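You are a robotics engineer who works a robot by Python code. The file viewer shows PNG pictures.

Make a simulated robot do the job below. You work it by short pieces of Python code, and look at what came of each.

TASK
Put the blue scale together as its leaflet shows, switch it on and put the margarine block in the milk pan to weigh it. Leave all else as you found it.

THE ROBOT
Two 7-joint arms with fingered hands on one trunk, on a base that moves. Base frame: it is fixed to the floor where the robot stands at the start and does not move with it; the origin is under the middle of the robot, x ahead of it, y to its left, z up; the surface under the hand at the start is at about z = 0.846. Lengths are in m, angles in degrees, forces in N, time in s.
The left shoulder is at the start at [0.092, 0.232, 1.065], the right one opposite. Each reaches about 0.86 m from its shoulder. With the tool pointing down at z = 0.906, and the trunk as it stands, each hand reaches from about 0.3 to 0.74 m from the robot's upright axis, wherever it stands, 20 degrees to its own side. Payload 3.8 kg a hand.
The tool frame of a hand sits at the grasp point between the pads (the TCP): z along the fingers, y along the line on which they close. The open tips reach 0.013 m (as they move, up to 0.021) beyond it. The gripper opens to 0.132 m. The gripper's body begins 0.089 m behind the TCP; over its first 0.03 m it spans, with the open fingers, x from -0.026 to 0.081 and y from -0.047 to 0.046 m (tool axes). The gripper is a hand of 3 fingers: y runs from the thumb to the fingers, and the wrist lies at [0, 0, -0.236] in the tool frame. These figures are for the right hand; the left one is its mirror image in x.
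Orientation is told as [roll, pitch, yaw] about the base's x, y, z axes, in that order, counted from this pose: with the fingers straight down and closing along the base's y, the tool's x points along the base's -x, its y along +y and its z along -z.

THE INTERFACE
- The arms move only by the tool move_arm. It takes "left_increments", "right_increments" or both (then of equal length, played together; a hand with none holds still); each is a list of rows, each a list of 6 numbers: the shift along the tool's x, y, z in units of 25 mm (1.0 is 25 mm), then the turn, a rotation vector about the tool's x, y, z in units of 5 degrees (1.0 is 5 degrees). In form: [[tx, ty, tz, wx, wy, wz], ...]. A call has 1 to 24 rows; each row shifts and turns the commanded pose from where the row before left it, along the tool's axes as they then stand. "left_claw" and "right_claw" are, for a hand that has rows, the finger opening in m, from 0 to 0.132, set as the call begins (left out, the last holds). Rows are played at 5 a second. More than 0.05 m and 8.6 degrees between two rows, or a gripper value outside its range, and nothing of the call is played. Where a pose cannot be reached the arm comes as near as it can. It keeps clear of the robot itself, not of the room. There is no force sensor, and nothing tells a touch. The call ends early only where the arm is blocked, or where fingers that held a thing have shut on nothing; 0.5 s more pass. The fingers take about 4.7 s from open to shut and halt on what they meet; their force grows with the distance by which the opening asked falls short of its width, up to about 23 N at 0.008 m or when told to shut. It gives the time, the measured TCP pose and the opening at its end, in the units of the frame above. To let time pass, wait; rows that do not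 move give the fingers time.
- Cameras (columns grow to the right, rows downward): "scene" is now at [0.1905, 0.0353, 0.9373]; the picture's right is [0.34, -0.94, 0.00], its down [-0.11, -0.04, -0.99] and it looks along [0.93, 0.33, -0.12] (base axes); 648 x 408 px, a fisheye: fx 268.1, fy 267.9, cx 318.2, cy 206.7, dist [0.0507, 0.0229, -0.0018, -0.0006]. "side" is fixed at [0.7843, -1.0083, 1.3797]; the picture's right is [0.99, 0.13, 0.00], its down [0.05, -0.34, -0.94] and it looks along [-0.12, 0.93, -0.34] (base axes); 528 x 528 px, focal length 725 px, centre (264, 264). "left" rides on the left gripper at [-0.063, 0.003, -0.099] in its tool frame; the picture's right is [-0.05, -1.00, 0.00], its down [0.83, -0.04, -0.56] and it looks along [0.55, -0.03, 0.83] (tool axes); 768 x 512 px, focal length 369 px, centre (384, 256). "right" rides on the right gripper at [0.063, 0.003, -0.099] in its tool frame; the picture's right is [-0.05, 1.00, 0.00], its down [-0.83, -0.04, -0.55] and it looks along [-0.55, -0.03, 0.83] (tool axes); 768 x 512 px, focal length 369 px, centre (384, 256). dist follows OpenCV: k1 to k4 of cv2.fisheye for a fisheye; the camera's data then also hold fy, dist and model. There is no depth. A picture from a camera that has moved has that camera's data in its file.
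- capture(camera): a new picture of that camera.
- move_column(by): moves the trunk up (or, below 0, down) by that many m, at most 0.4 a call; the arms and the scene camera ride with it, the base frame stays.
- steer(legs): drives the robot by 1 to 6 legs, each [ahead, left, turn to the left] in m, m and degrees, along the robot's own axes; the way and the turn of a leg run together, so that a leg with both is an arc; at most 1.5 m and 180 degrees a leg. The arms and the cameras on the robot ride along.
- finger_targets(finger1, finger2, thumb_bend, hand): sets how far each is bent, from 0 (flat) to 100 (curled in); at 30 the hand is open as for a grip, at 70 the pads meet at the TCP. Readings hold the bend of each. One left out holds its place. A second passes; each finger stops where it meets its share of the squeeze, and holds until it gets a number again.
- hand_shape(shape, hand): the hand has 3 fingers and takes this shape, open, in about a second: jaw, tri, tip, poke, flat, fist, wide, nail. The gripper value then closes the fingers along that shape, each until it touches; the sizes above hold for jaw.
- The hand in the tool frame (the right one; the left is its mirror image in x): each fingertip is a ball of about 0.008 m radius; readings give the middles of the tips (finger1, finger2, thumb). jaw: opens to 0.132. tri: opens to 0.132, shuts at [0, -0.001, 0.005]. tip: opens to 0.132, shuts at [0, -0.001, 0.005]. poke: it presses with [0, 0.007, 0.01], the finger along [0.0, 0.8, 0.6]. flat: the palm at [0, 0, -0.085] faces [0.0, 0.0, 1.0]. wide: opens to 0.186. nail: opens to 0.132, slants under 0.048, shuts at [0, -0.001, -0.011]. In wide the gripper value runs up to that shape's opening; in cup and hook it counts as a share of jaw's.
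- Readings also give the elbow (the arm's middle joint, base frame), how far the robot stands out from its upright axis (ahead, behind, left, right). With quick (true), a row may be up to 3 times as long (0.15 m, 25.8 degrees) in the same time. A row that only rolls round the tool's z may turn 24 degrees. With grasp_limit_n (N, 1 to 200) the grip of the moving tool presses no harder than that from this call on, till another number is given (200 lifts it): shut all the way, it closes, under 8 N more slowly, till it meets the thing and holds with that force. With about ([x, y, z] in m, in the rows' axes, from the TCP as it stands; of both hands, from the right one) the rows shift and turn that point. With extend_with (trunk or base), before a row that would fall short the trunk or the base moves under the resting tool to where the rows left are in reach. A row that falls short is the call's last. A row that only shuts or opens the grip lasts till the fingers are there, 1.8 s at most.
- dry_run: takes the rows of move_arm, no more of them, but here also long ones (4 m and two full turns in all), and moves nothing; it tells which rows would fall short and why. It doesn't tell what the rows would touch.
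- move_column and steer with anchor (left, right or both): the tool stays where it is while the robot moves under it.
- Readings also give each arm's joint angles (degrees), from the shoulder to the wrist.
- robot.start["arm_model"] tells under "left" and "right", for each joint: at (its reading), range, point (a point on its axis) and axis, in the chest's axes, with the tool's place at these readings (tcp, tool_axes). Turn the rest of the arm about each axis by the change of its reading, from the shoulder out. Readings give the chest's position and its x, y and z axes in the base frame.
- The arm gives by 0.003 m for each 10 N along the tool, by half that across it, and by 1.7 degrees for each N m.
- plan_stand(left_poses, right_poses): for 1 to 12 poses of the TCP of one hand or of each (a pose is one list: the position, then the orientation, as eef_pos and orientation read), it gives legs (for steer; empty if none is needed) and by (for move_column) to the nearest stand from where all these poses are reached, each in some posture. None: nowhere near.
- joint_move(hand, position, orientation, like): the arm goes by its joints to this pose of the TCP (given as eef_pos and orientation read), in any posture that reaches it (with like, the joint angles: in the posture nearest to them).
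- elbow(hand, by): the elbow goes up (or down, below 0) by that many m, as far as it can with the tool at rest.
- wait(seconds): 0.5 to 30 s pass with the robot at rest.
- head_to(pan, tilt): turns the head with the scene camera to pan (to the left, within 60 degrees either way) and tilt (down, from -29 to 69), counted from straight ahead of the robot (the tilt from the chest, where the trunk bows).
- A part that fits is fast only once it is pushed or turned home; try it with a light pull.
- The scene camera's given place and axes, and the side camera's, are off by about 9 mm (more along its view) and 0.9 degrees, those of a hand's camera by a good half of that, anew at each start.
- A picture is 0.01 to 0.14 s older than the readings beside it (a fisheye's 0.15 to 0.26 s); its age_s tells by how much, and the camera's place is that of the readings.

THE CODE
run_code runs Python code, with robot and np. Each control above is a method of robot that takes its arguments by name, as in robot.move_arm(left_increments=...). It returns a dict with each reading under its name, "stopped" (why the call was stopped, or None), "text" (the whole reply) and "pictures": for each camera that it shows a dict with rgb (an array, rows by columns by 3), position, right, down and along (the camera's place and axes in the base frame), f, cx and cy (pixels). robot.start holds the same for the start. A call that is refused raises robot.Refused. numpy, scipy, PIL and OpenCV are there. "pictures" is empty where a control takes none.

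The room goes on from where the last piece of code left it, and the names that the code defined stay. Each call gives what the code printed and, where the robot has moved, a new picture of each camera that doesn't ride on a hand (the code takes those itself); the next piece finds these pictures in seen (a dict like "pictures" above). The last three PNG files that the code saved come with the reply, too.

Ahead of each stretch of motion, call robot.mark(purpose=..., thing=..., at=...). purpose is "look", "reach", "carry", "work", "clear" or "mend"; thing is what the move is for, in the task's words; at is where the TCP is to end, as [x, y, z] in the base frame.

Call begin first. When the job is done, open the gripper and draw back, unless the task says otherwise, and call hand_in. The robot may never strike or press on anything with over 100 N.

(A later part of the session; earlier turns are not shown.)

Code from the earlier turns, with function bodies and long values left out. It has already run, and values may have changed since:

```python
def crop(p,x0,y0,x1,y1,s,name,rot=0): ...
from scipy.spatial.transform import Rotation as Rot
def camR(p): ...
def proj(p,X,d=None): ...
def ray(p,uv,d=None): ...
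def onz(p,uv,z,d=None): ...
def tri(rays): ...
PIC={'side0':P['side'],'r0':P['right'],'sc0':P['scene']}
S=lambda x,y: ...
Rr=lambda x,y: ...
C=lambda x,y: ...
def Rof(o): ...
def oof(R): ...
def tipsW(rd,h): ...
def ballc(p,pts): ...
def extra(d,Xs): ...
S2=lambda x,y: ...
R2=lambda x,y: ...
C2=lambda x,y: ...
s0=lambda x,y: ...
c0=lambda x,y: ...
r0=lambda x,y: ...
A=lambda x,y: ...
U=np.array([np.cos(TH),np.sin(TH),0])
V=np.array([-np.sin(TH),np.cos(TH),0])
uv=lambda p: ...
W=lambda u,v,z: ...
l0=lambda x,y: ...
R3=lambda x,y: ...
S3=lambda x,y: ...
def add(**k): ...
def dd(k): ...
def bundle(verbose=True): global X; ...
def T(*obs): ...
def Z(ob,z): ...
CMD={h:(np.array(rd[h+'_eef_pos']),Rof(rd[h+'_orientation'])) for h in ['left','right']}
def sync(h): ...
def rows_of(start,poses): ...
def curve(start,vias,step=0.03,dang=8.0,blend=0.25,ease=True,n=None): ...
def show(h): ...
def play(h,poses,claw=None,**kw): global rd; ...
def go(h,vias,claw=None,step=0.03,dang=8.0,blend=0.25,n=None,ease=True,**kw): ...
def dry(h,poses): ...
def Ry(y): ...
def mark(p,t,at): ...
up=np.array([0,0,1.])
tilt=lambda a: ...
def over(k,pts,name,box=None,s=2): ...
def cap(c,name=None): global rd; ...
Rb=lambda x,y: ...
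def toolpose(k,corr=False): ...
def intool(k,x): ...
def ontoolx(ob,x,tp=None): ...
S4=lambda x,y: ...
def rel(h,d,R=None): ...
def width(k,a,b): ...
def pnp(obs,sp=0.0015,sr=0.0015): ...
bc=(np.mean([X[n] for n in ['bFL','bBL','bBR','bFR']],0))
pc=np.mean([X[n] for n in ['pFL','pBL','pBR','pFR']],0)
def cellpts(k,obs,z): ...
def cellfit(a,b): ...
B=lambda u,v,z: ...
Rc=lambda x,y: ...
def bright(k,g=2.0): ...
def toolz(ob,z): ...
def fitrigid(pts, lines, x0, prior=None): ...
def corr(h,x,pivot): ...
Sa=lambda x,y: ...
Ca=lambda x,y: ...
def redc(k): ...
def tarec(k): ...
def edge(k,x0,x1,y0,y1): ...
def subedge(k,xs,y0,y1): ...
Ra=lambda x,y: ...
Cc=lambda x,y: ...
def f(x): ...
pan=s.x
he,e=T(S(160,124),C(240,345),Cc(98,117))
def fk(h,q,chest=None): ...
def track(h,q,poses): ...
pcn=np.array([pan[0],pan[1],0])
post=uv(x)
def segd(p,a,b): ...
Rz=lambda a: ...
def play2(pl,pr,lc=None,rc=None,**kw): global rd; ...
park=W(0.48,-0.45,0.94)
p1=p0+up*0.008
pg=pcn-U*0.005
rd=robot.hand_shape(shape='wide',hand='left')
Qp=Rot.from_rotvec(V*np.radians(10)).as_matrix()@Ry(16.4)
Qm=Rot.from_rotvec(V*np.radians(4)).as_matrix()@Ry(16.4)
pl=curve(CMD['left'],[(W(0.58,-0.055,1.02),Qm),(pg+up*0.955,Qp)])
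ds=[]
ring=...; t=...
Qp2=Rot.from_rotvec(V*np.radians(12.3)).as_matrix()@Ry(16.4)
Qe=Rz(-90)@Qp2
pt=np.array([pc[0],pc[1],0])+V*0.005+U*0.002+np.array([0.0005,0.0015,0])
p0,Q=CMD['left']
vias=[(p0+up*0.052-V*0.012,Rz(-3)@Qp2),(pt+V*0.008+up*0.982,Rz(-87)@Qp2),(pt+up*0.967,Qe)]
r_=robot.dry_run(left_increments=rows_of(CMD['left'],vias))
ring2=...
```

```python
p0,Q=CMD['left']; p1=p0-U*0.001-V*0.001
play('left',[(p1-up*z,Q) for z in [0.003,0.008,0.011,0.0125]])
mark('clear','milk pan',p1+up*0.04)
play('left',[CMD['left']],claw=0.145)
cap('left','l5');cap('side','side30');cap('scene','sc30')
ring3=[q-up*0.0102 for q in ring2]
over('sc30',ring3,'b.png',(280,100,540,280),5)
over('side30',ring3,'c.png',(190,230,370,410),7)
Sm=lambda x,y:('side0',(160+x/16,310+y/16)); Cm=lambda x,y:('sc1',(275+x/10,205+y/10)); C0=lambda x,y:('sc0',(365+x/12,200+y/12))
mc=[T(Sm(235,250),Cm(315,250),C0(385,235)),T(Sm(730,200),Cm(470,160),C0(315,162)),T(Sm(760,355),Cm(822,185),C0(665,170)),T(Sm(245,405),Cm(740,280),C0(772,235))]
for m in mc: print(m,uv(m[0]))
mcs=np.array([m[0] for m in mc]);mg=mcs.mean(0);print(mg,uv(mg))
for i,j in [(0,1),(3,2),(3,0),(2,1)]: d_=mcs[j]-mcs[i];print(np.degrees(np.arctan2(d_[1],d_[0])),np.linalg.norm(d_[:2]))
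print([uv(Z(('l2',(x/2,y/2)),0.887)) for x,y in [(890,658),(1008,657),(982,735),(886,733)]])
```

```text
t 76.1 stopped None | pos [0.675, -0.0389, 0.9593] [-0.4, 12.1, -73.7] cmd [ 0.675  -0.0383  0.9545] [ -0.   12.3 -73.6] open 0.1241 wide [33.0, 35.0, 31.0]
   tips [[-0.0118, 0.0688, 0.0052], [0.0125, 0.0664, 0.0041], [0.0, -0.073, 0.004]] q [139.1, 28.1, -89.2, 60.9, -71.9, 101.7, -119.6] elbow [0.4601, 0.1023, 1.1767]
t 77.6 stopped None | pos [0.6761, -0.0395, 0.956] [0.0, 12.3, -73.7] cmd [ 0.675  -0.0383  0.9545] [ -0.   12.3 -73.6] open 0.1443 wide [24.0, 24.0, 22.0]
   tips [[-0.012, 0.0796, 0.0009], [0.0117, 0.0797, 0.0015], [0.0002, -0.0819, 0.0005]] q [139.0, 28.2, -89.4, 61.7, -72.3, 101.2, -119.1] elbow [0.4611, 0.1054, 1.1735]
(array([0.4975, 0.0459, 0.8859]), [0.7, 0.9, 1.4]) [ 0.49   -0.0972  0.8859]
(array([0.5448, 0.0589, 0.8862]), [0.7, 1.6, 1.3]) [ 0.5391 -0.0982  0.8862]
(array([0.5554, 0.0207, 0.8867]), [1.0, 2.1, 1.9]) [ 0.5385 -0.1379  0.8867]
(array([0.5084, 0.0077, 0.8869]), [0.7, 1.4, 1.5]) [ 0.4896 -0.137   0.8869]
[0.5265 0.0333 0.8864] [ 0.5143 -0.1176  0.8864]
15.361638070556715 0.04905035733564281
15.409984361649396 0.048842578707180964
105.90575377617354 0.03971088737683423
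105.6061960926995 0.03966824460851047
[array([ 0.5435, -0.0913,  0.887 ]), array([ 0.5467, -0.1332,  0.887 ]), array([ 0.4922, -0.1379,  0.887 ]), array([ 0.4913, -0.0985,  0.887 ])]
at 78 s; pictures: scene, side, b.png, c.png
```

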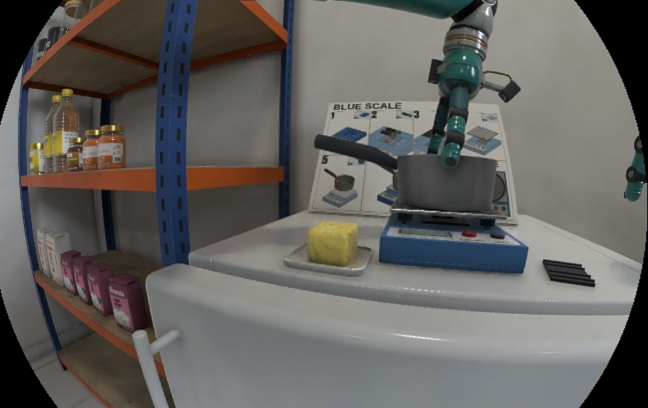

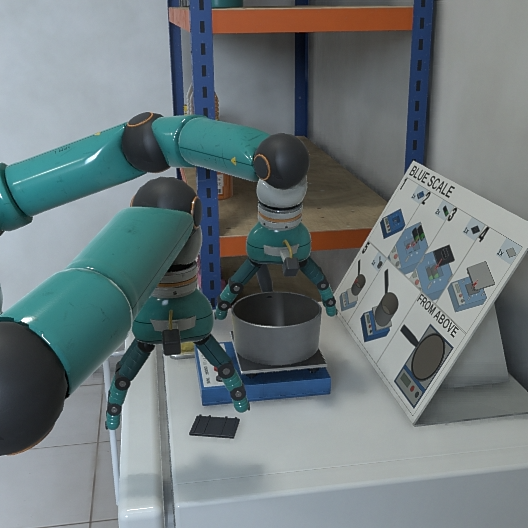

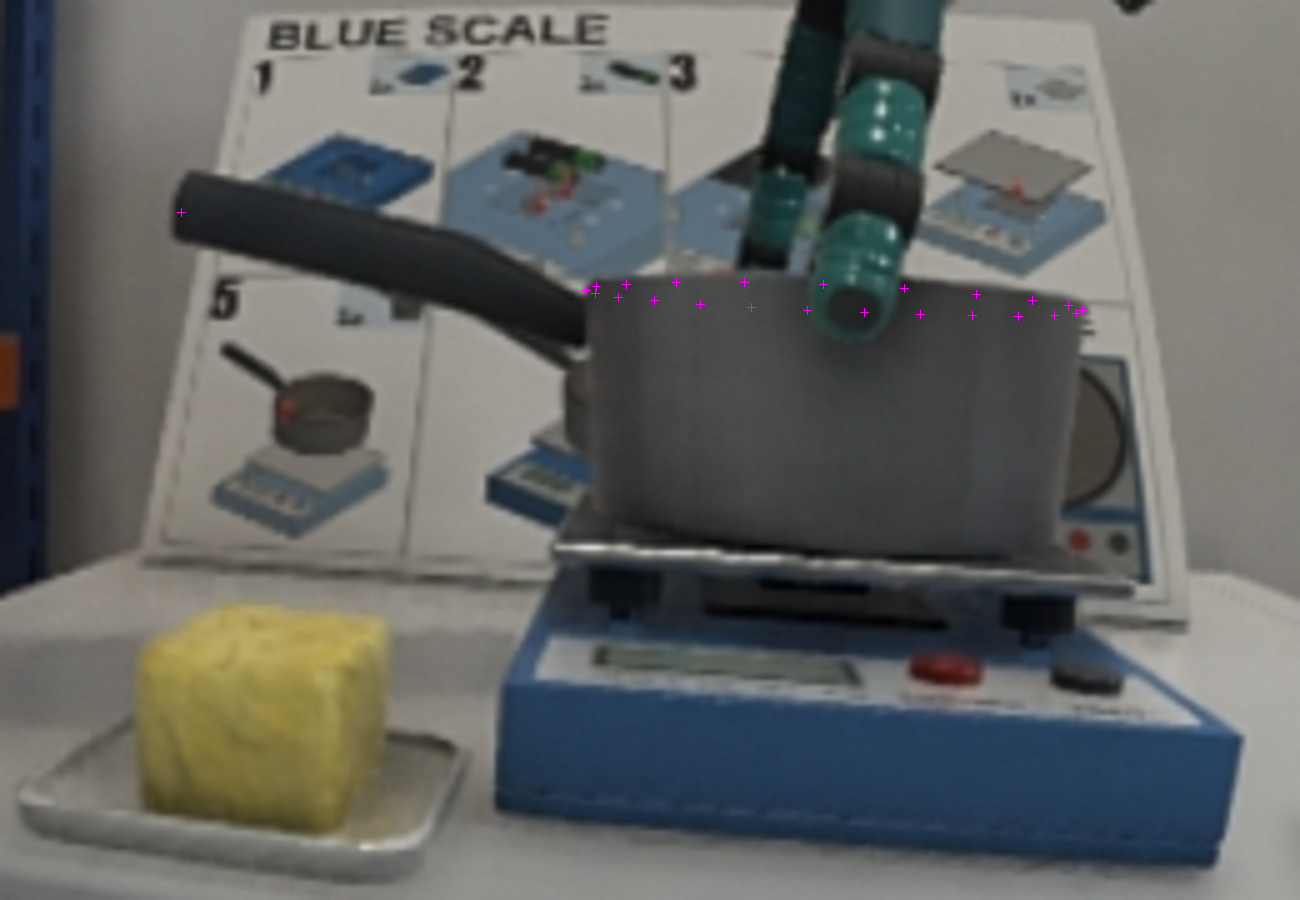

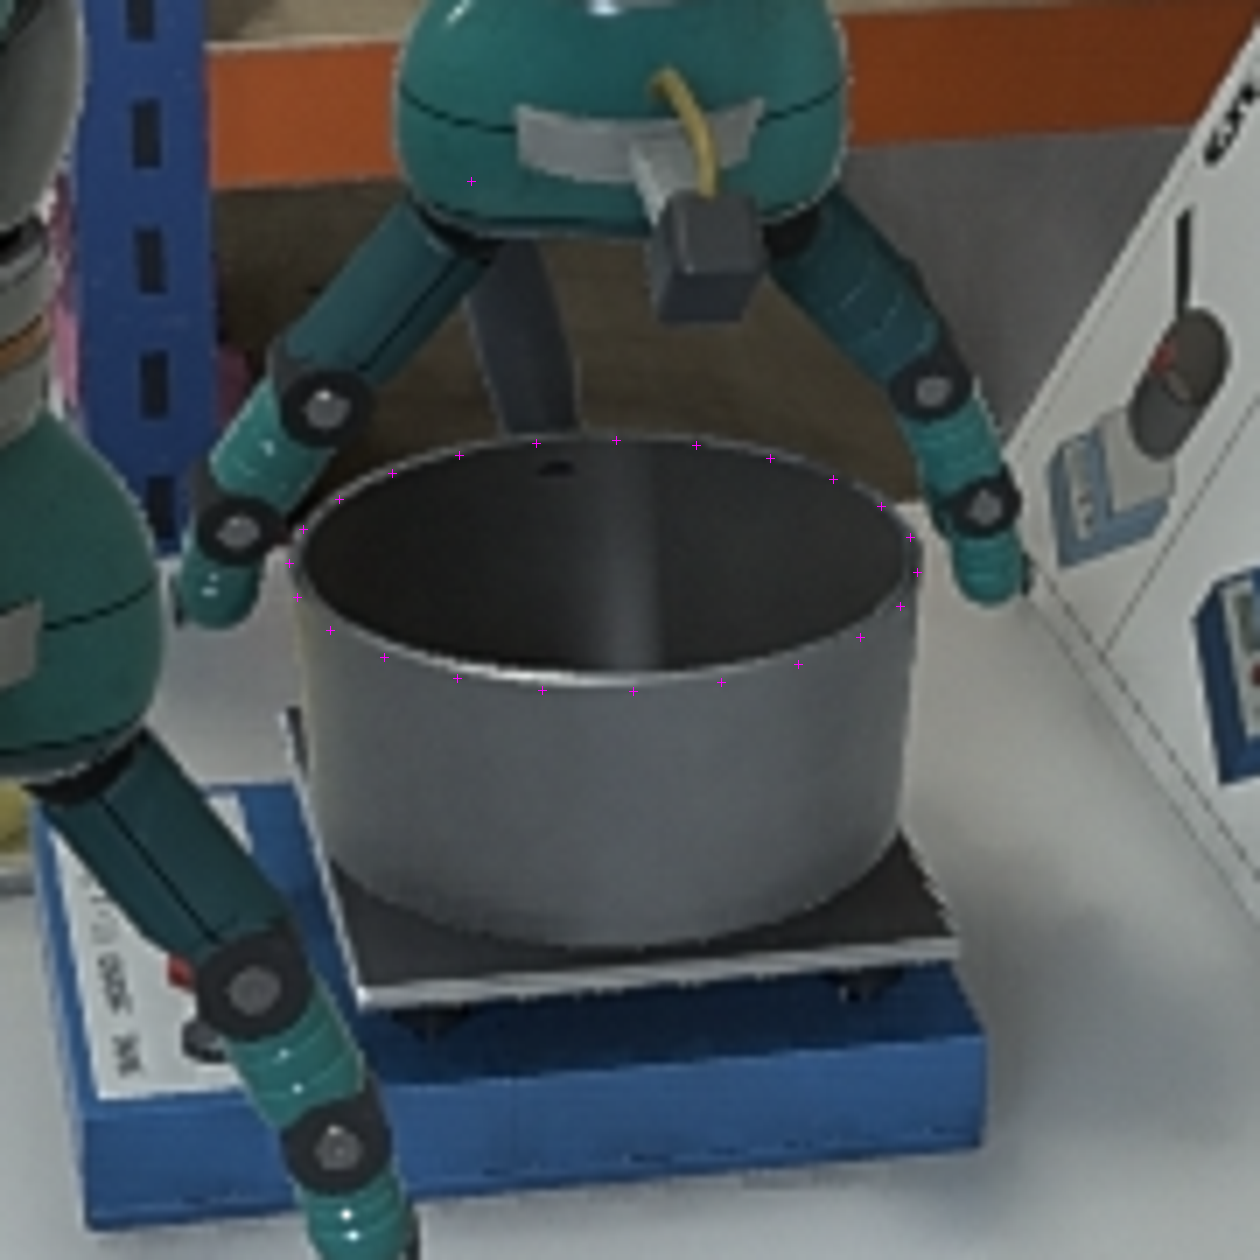

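```python
p0,Q=CMD['left']; offl=np.array([0.0,0.001,-0.001])
Qg=Ry(15.6)
vias=[(p0+up*0.055-U*0.015+V*0.01,Rz(8)@Q),(mg*[1,1,0]+offl+up*1.0+U*0.004-V*0.008,Ry(10)),(mg*[1,1,0]+offl+up*0.93,Qg)]
st_=(p0+up*0.024,Q)
pl=curve(st_,vias,step=0.028,dang=8,blend=0.2)
ds=[]
for q in track('left',rd['left_joint angles'],pl):
    J=[uv(j)[:2] for j in fk('left',q)[2]]; ds.append(min(segd(post[:2],J[3],J[4]),segd(post[:2],J[4],J[5])))
print(np.round(ds,3),len(pl))
r_=robot.dry_run(left_increments=rows_of(CMD['left'],[st_]+pl));print(r_['text'])
if 'every row is in reach' in r_['text'] and min(ds)>0.07:
    play('left',[(p0+up*0.008,Q),st_])
    mark('reach','margarine block',mg*[1,1,0]+up*0.879)
    play('left',pl,claw=0.054)
    cap('left','l6');cap('side','side31');cap('scene','sc31')
    over('l6',list(mcs)+[X['red'],X['sFL']],'a.png')
    over('sc31',tipsW(rd,'left'),'b.png',(240,60,540,280),4)
    thumb=np.array([0,-0.0745,0.004])
    Qb=Rot.from_rotvec(U*np.radians(10)).as_matrix()@Ry(106.6); print(uv(Qb[:,2]))
    pb=X['red']+up*0.0087-Qb@thumb
    dry('right',[(pb+up*0.02,Qb),(pb-up*0.004,Qb)])
```

```text
[0.216 0.207 0.191 0.175 0.162 0.151 0.143 0.138 0.135 0.134 0.134 0.133 0.129 0.126 0.125] 15
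every row is in reach
left fingertips at the last pose, as now bent (base frame): [[0.516, 0.114, 0.929], [0.493, 0.107, 0.928], [0.548, -0.046, 0.931]]
t 78.6 stopped None | pos [0.6753, -0.039, 0.9815] [0.0, 12.3, -73.8] cmd [ 0.675  -0.0383  0.9785] [ -0.   12.3 -73.6] open 0.1444 wide [24.0, 24.0, 22.0]
   tips [[-0.0118, 0.0813, 0.0009], [0.0117, 0.0797, 0.0015], [0.0002, -0.0819, 0.0005]] q [140.8, 28.0, -88.5, 59.3, -71.6, 103.7, -120.6] elbow [0.459, 0.0973, 1.184]
t 82.0 stopped None | pos [0.5257, 0.034, 0.9303] [-0.3, 0.1, 15.7] cmd [0.5265 0.0343 0.929 ] [ 0.   0.  15.6] open 0.0532 wide [54.0, 54.0, 54.0]
   tips [[-0.0117, 0.0349, 0.0051], [0.0126, 0.0353, 0.0051], [0.0, -0.0364, 0.0032]] q [144.6, 64.7, -97.8, 115.5, -64.7, 78.4, -15.7] elbow [0.351, 0.2729, 1.2133]
[-0.      0.1736 -0.9848]
every row is in reach
right fingertips at the last pose, as now bent (base frame): [[0.457, -0.141, 0.885], [0.451, -0.119, 0.889], [0.597, -0.088, 0.888]]
at 82 s; pictures: scene, side, a.png, b.png
```

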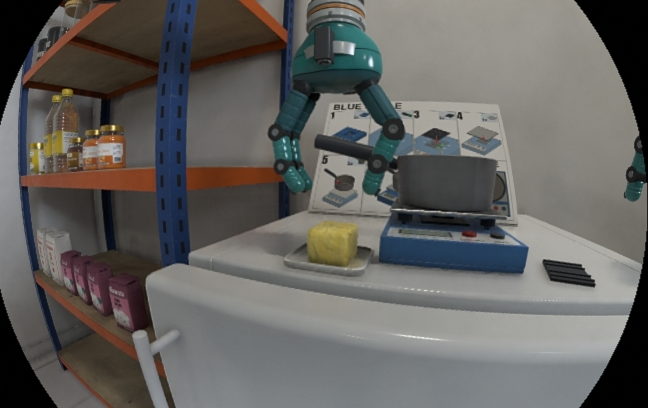

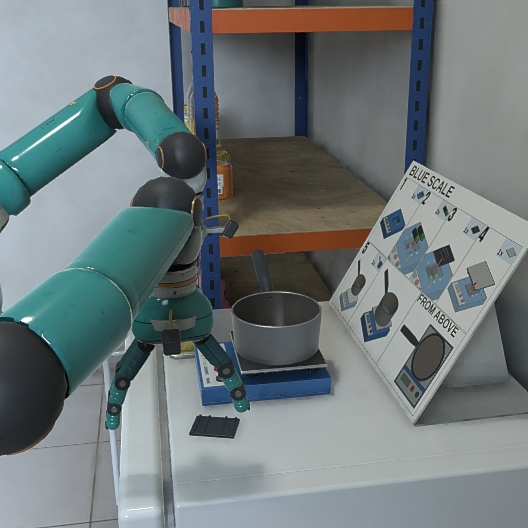

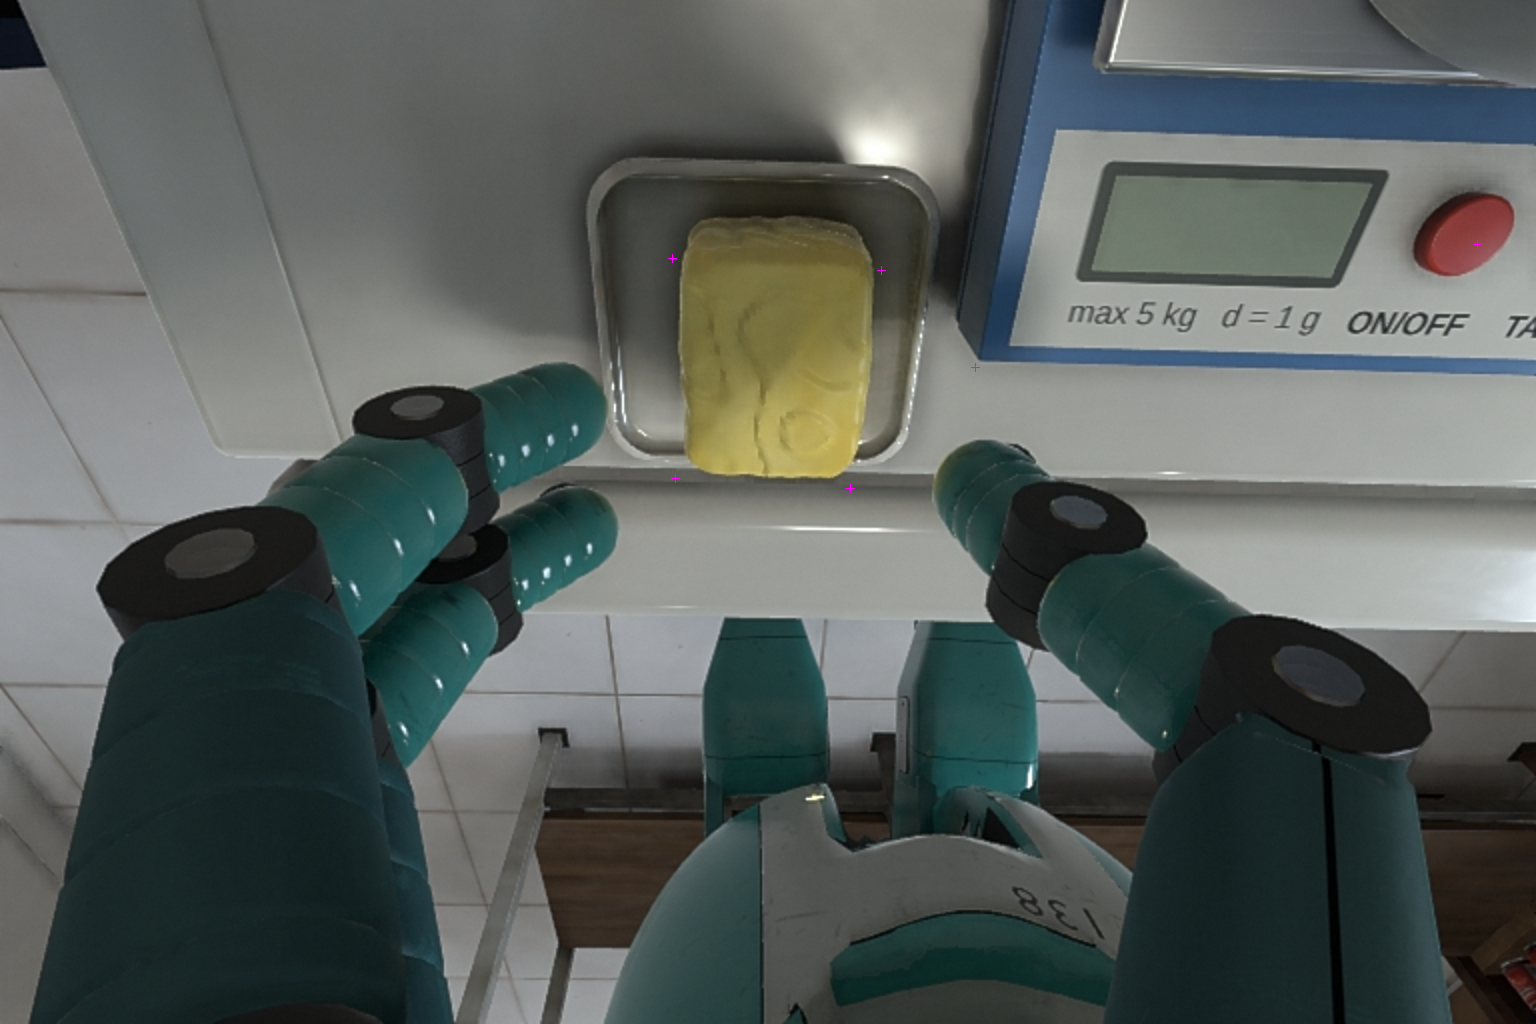

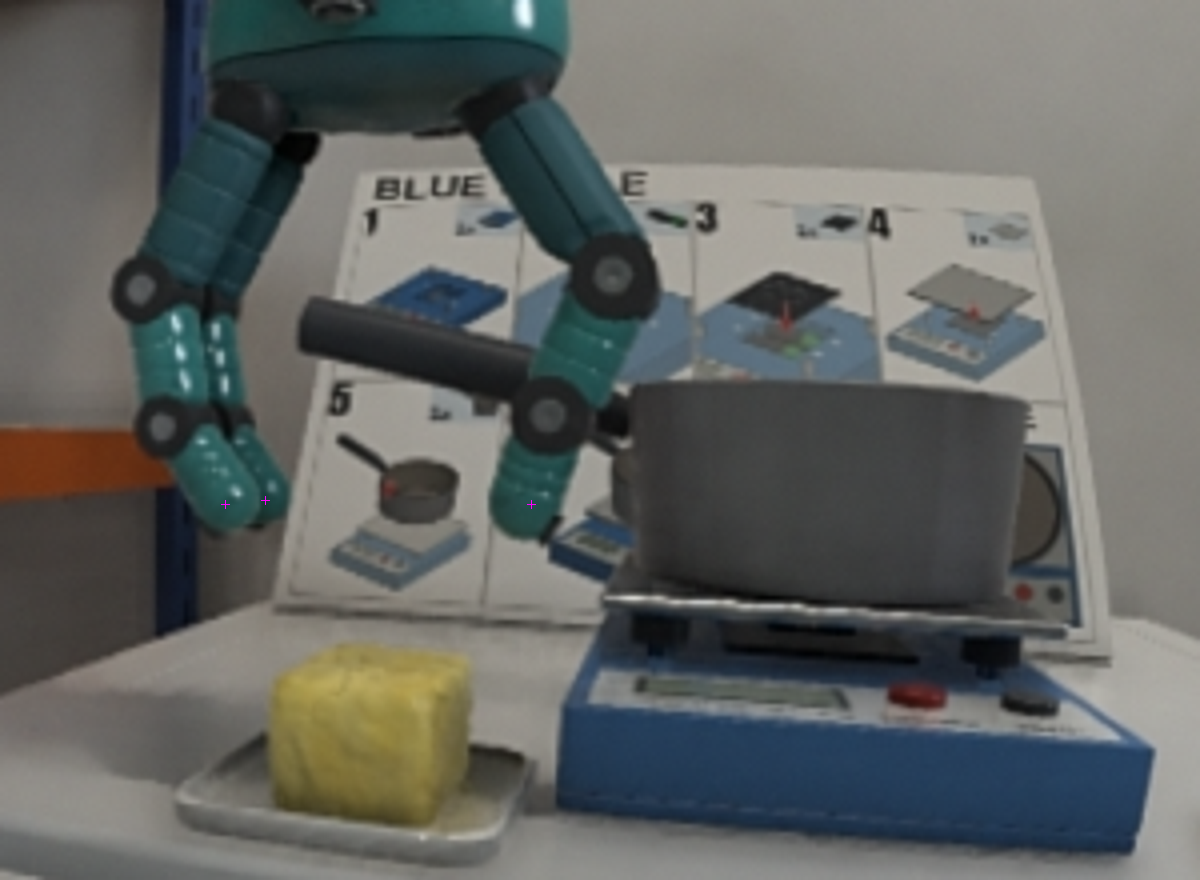

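```python
pb=X['red']+up*0.0087-Qb@thumb+np.array([-0.001,0.0012,0.0])
mark('reach','ON/OFF button of the blue scale',pb+up*0.008)
go('right',[(pb+up*0.024-V*0.012,Qb),(pb+up*0.008,Qb)],step=0.03,blend=0.2)
mark('work','ON/OFF button of the blue scale',pb-up*0.003)
play('right',[(pb+up*z,Qb) for z in [0.003,-0.002,-0.004]])
cap('left','l7');cap('scene','sc32')
mark('clear','ON/OFF button of the blue scale',pb+up*0.014)
play('right',[(pb+up*z,Qb) for z in [0.004,0.014]])
cap('left','l8')
crop(PIC['l7'],470,0,768,220,4,'a.png');crop(PIC['l8'],470,0,768,220,4,'b.png');crop(PIC['sc32'],370,150,560,290,6,'c.png')
```

```text
t 84.3 stopped None | pos [0.5247, -0.1088, 0.901] [0.1, -10.1, 106.5] cmd [ 0.5238 -0.1073  0.9041] [ -0.  -10.  106.6] open 0.1317 jaw [30.0, 30.0, 30.0]
   tips [[0.013, 0.0741, 0.005], [-0.0119, 0.0739, 0.0045], [0.0001, -0.0745, 0.0039]] q [116.7, 56.3, -65.2, 122.4, -78.7, 85.4, 93.5] elbow [0.6113, -0.4361, 1.1034]
t 85.1 stopped None | pos [0.5238, -0.1096, 0.8939] [-0.2, -10.2, 106.7] cmd [ 0.5238 -0.1073  0.8921] [ -0.  -10.  106.6] open 0.1317 jaw [30.0, 30.0, 30.0]
   tips [[0.013, 0.0741, 0.005], [-0.0119, 0.0739, 0.0045], [0.0003, -0.0766, 0.0041]] q [115.7, 56.3, -65.8, 123.3, -80.4, 84.6, 93.9] elbow [0.6111, -0.4367, 1.0948]
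t 85.9 stopped None | pos [0.5242, -0.1086, 0.91] [0.3, -10.2, 106.6] cmd [ 0.5238 -0.1073  0.9101] [ -0.  -10.  106.6] open 0.1312 jaw [30.0, 30.0, 30.0]
   tips [[0.013, 0.0741, 0.005], [-0.0119, 0.0739, 0.0045], [0.0, -0.0754, 0.0047]] q [117.2, 56.5, -64.5, 122.1, -77.8, 86.1, 93.3] elbow [0.6101, -0.4368, 1.1022]
at 86 s; pictures: scene, side, a.png, b.png, c.png
```

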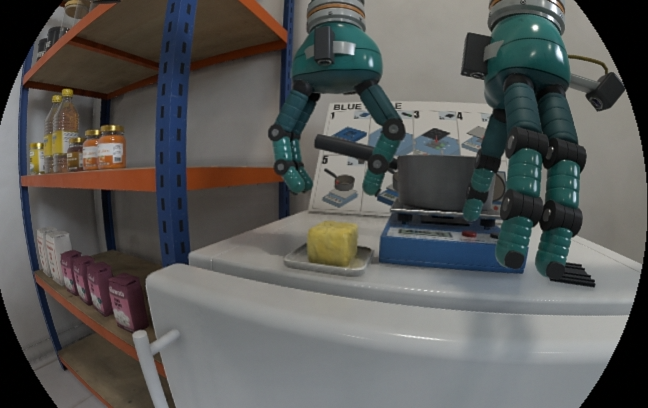

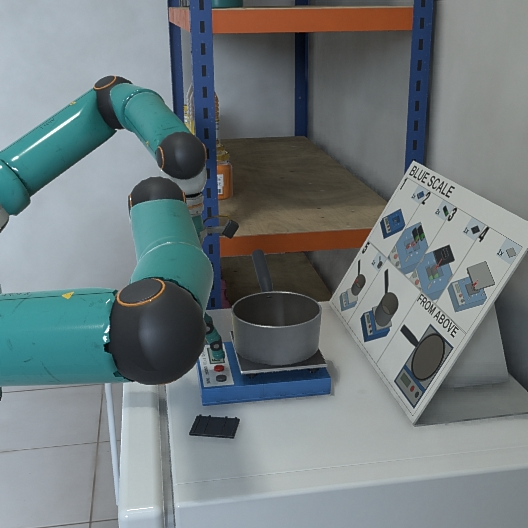

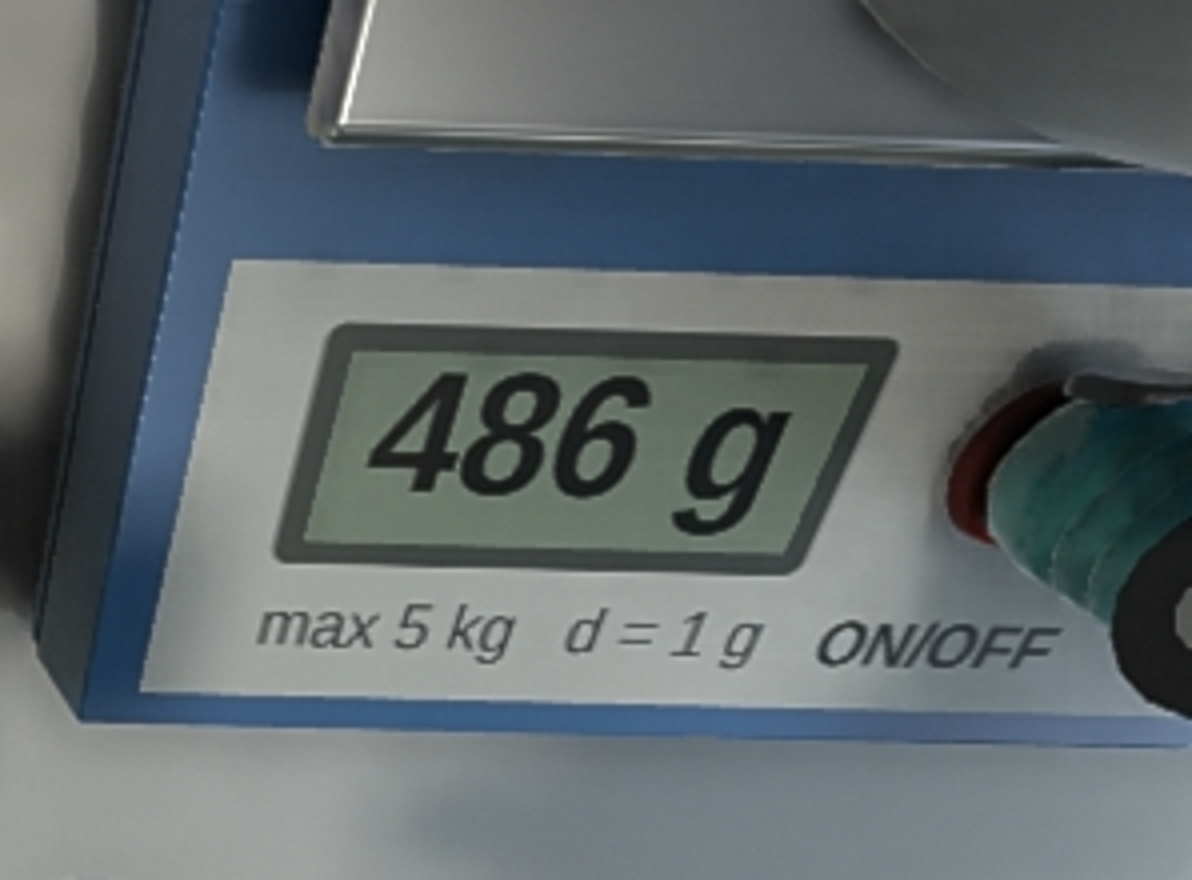

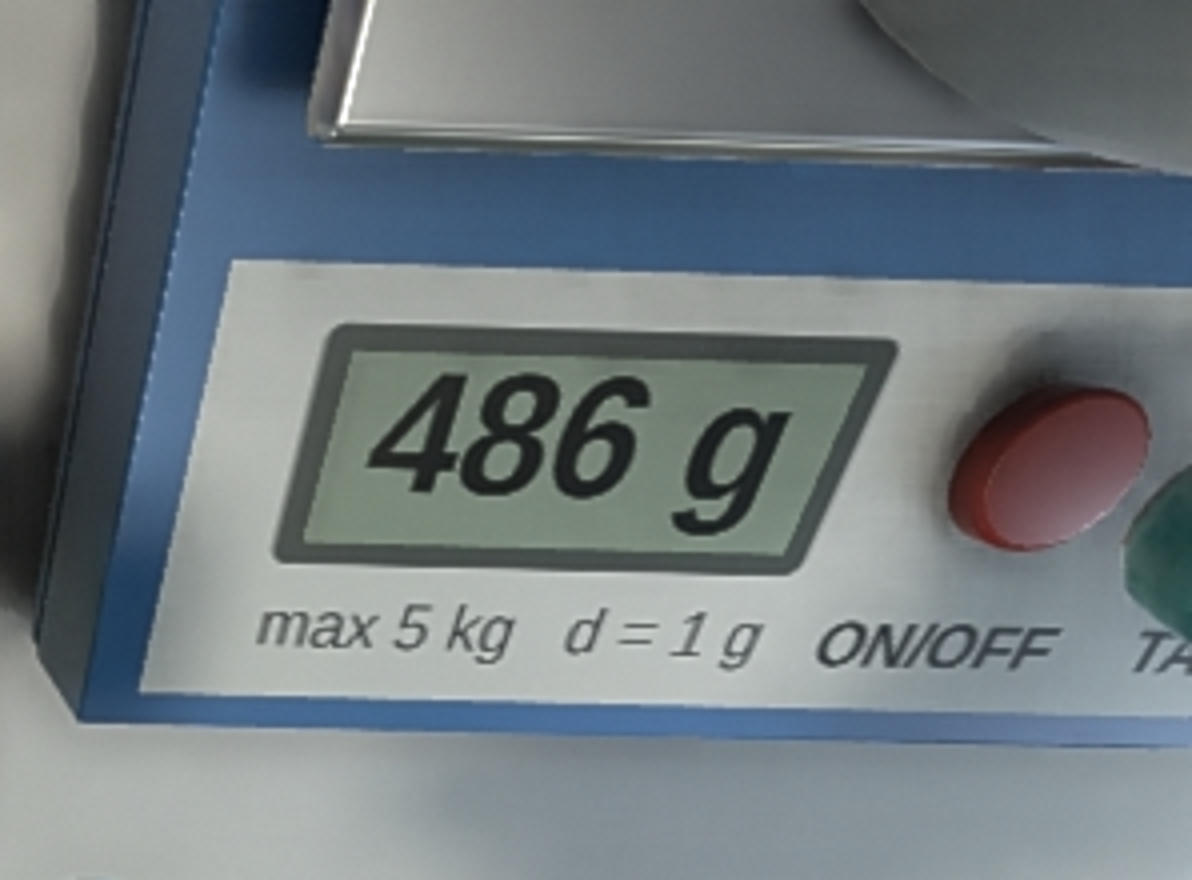

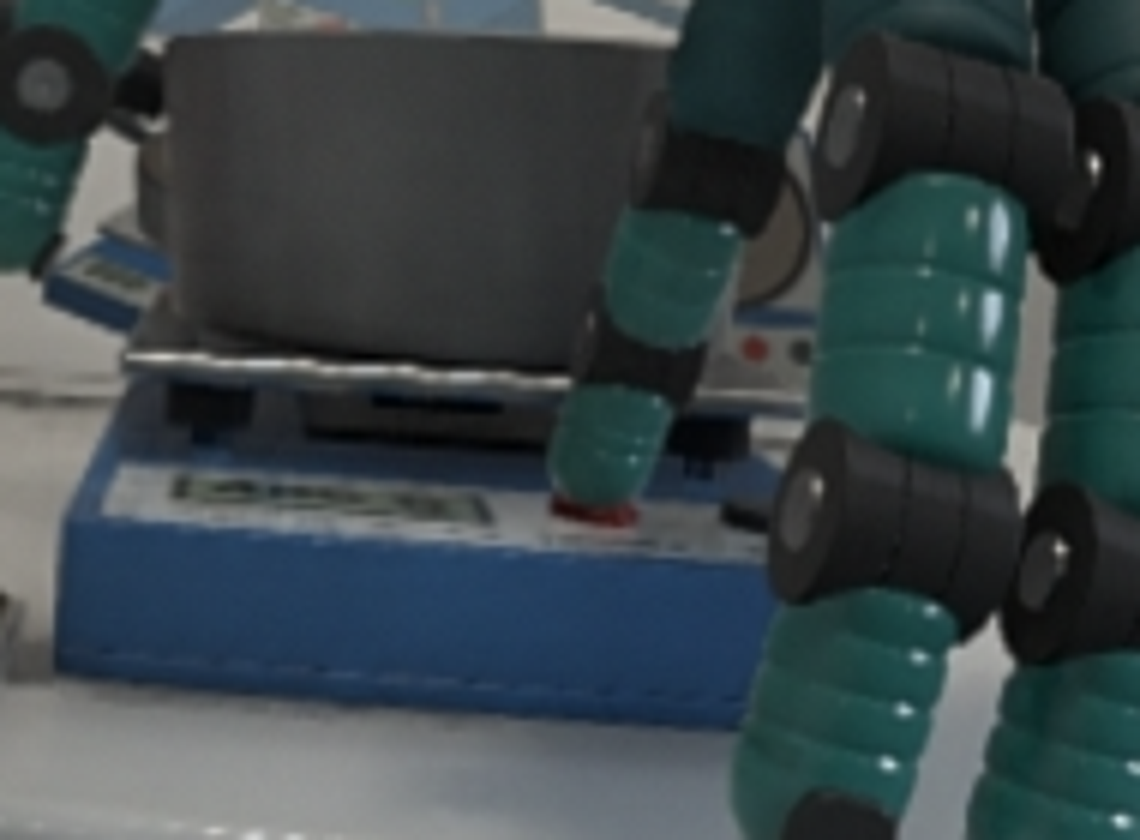

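```python
pt_=pb+(X['tare']-X['red'])
mark('work','TARE button of the blue scale',pt_-up*0.003)
play('right',[(pb*0.6+pt_*0.4+up*0.015,Qb),(pb*0.1+pt_*0.9+up*0.012,Qb),(pt_+up*0.006,Qb),(pt_-up*0.001,Qb),(pt_-up*0.004,Qb)])
mark('clear','TARE button of the blue scale',park)
play('right',[(pt_+up*z,Qb) for z in [0.004,0.014]])
cap('left','l9')
crop(PIC['l9'],470,0,768,220,4,'a.png')
```

```text
t 87.3 stopped None | pos [0.5342, -0.1388, 0.892] [-0.3, -10.2, 106.6] cmd [ 0.5324 -0.1365  0.8921] [ -0.  -10.  106.6] open 0.1321 jaw [30.0, 30.0, 30.0]
   tips [[0.013, 0.0741, 0.005], [-0.0119, 0.0739, 0.0045], [-0.0007, -0.0762, 0.0037]] q [113.3, 61.8, -64.1, 126.0, -79.4, 84.9, 90.8] elbow [0.6054, -0.4707, 1.092]
t 88.1 stopped None | pos [0.5345, -0.1369, 0.9102] [0.2, -10.2, 106.5] cmd [ 0.5324 -0.1365  0.9101] [ -0.  -10.  106.6] open 0.131 jaw [30.0, 30.0, 31.0]
   tips [[0.013, 0.0741, 0.005], [-0.0119, 0.0739, 0.0045], [-0.0003, -0.0746, 0.0044]] q [115.1, 61.6, -62.7, 124.7, -76.7, 86.5, 90.7] elbow [0.6039, -0.4669, 1.101]
at 88 s; pictures: scene, side, a.png
```

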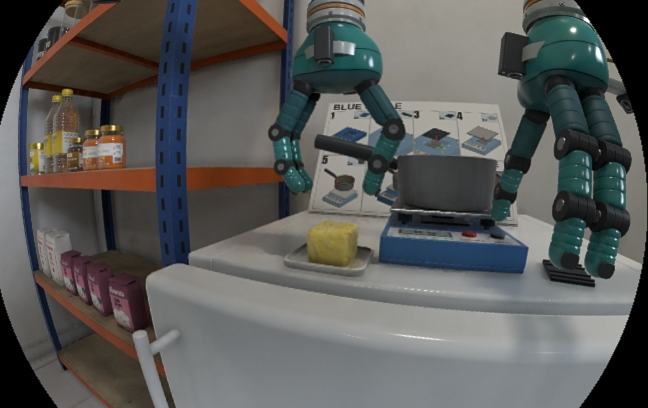

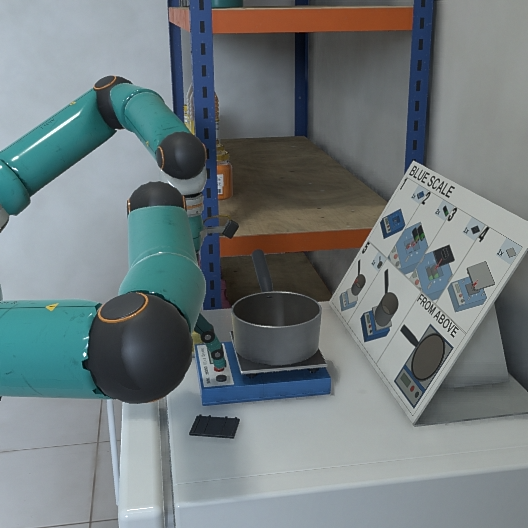

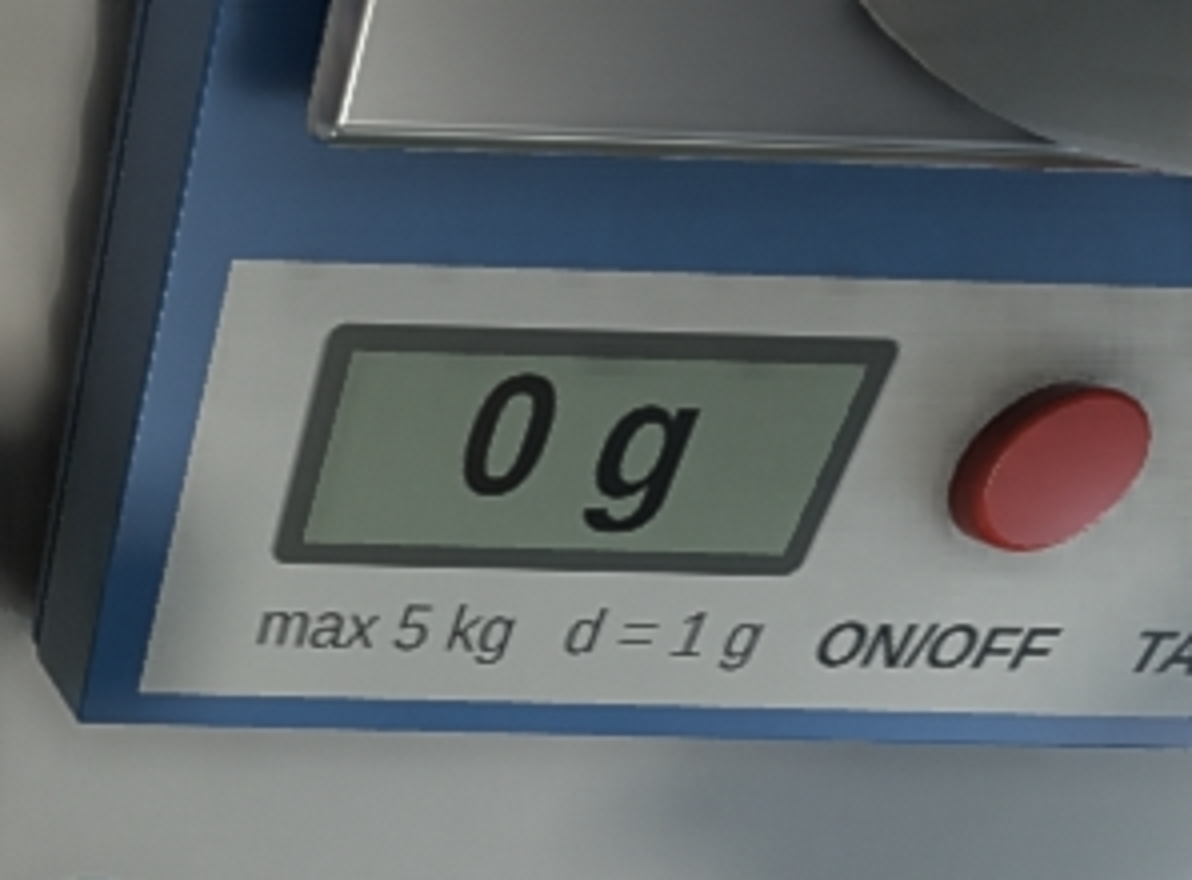

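```python
pm=mg*[1,1,0]+offl+V*0.001-U*0.001+up*0.8795
mark('reach','margarine block',pm)
pr=curve(CMD['right'],[(W(0.475,-0.44,0.94),Ry(106.6))],step=0.03)
pl=curve(CMD['left'],[(pm,Qg)],n=len(pr))
play2(pl,pr,lc=0.046)
play('left',[CMD['left']],claw=0.02,grasp_limit_n=4)
cap('left','l10');cap('scene','sc33')
over('l10',[],'a.png');over('sc33',[],'b.png',(240,120,460,290),6)
```

```text
t 90.0 stopped None | pos [0.5243, 0.0334, 0.8819] [-0.3, 0.1, 15.6] cmd [0.5253 0.035  0.8785] [ 0.   0.  15.6] open 0.0461 wide [57.0, 56.0, 56.0]
   tips [[-0.0114, 0.0302, 0.0056], [0.0129, 0.0309, 0.0052], [0.0004, -0.0316, 0.0038]] q [140.5, 63.4, -101.1, 118.2, -70.4, 72.6, -13.3] elbow [0.3623, 0.2713, 1.1965]
t 90.0 stopped None | pos [0.5811, -0.2899, 0.9389] [0.2, -0.2, 106.7] cmd [ 0.5804 -0.287   0.94  ] [  0.    0.  106.6] open 0.1319 jaw [30.0, 30.0, 30.0]
   tips [[0.013, 0.0741, 0.005], [-0.0119, 0.0739, 0.0045], [-0.0003, -0.0765, 0.0037]] q [113.4, 85.4, -59.8, 127.7, -69.3, 97.0, 71.4] elbow [0.5435, -0.5811, 1.123]
t 90.8 stopped None | pos [0.5241, 0.0343, 0.8827] [-0.3, 0.1, 15.6] cmd [0.5253 0.035  0.8785] [ 0.   0.  15.6] open 0.0345 wide [59.0, 58.0, 60.0]
   tips [[-0.0113, 0.0264, 0.0059], [0.0117, 0.0268, 0.0053], [0.0004, -0.0263, 0.0045]] q [140.6, 63.5, -101.1, 118.2, -70.3, 72.6, -13.3] elbow [0.362, 0.2695, 1.1992]
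at 91 s; pictures: scene, side, a.png, b.png
```

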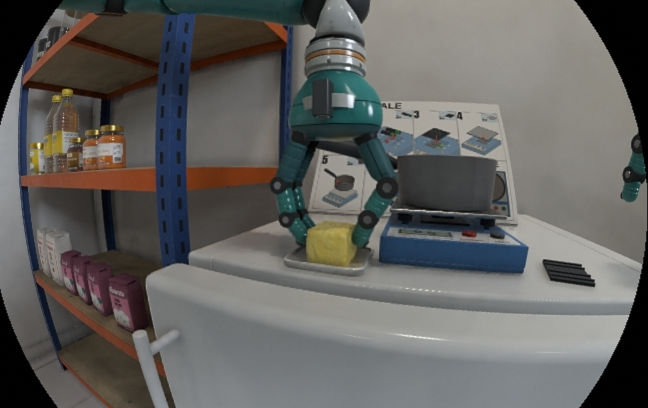

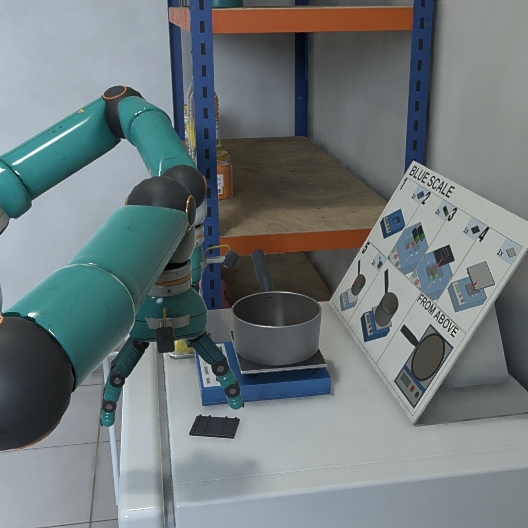

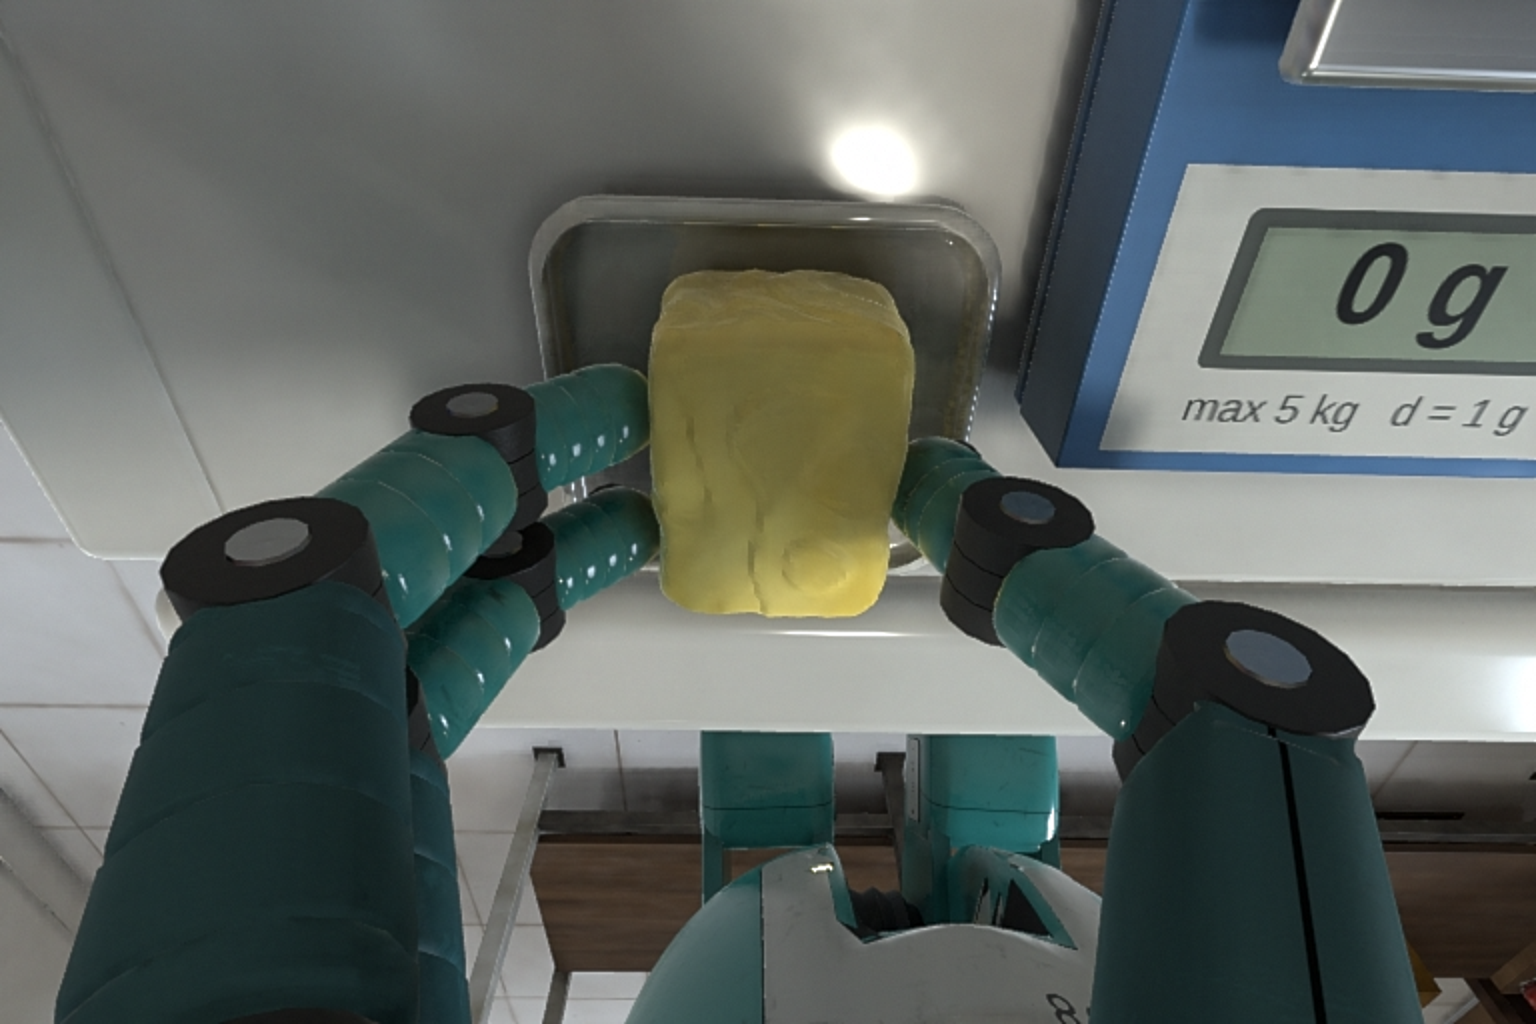

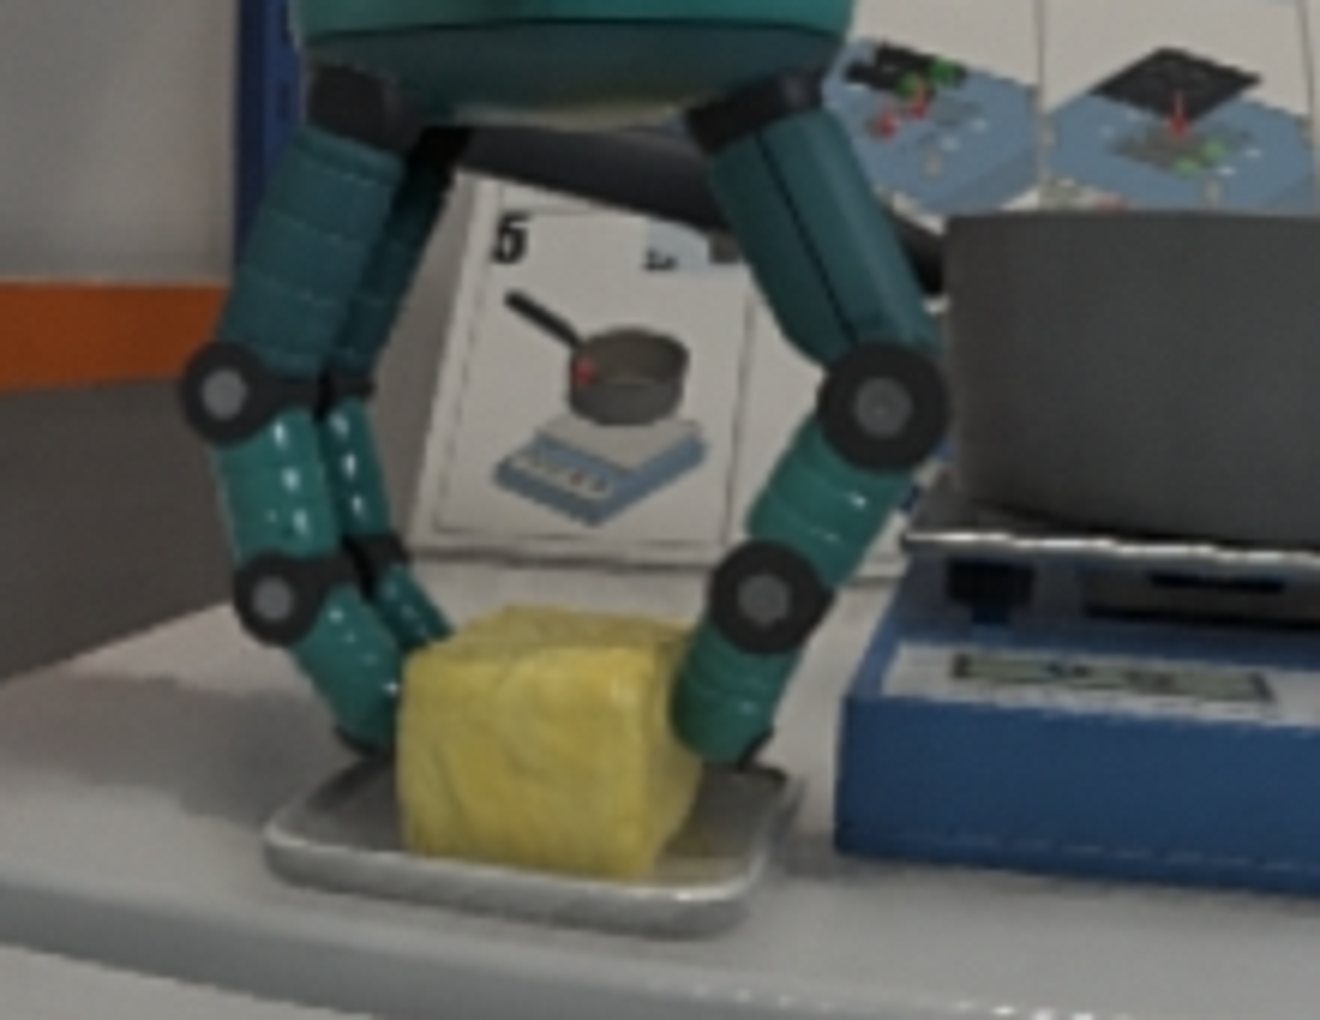

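```python
Ca=lambda x,y:('sc33',(240+x/6,120+y/6)); tp=toolpose('l10');print(tp[0])
for n,o,x in [('fPIP',Ca(180,392),0.021),('fDIP',Ca(234,598),0.021),('tPIP',Ca(950,405),0.011),('tDIP',Ca(826,597),0.011)]: print(n,ontoolx(o,x,tp))
mark('carry','margarine block',pc*[1,1,0]+up*0.93)
p0,Q=CMD['left']
play('left',[(p0+up*z,Q) for z in [0.004,0.013,0.025]])
cap('left','l11');cap('scene','sc34')
over('sc34',[],'b.png',(240,120,460,290),6)
```

```text
[0.5247 0.0361 0.8818]
fPIP [ 21.      57.1725 -43.4975]
fDIP [ 21.      47.1717 -10.4378]
tPIP [ 11.     -62.9503 -45.8086]
tDIP [ 11.     -46.1421 -16.495 ]
t 92.2 stopped None | pos [0.5247, 0.0334, 0.9059] [-0.3, 0.1, 15.6] cmd [0.5253 0.035  0.9035] [ 0.   0.  15.6] open 0.0341 wide [59.0, 59.0, 60.0]
   tips [[-0.0118, 0.0262, 0.0056], [0.012, 0.0257, 0.0061], [0.0004, -0.0263, 0.0045]] q [142.4, 64.4, -99.3, 117.2, -67.7, 75.5, -14.5] elbow [0.3551, 0.2755, 1.2047]
at 92 s; pictures: scene, side, b.png
```

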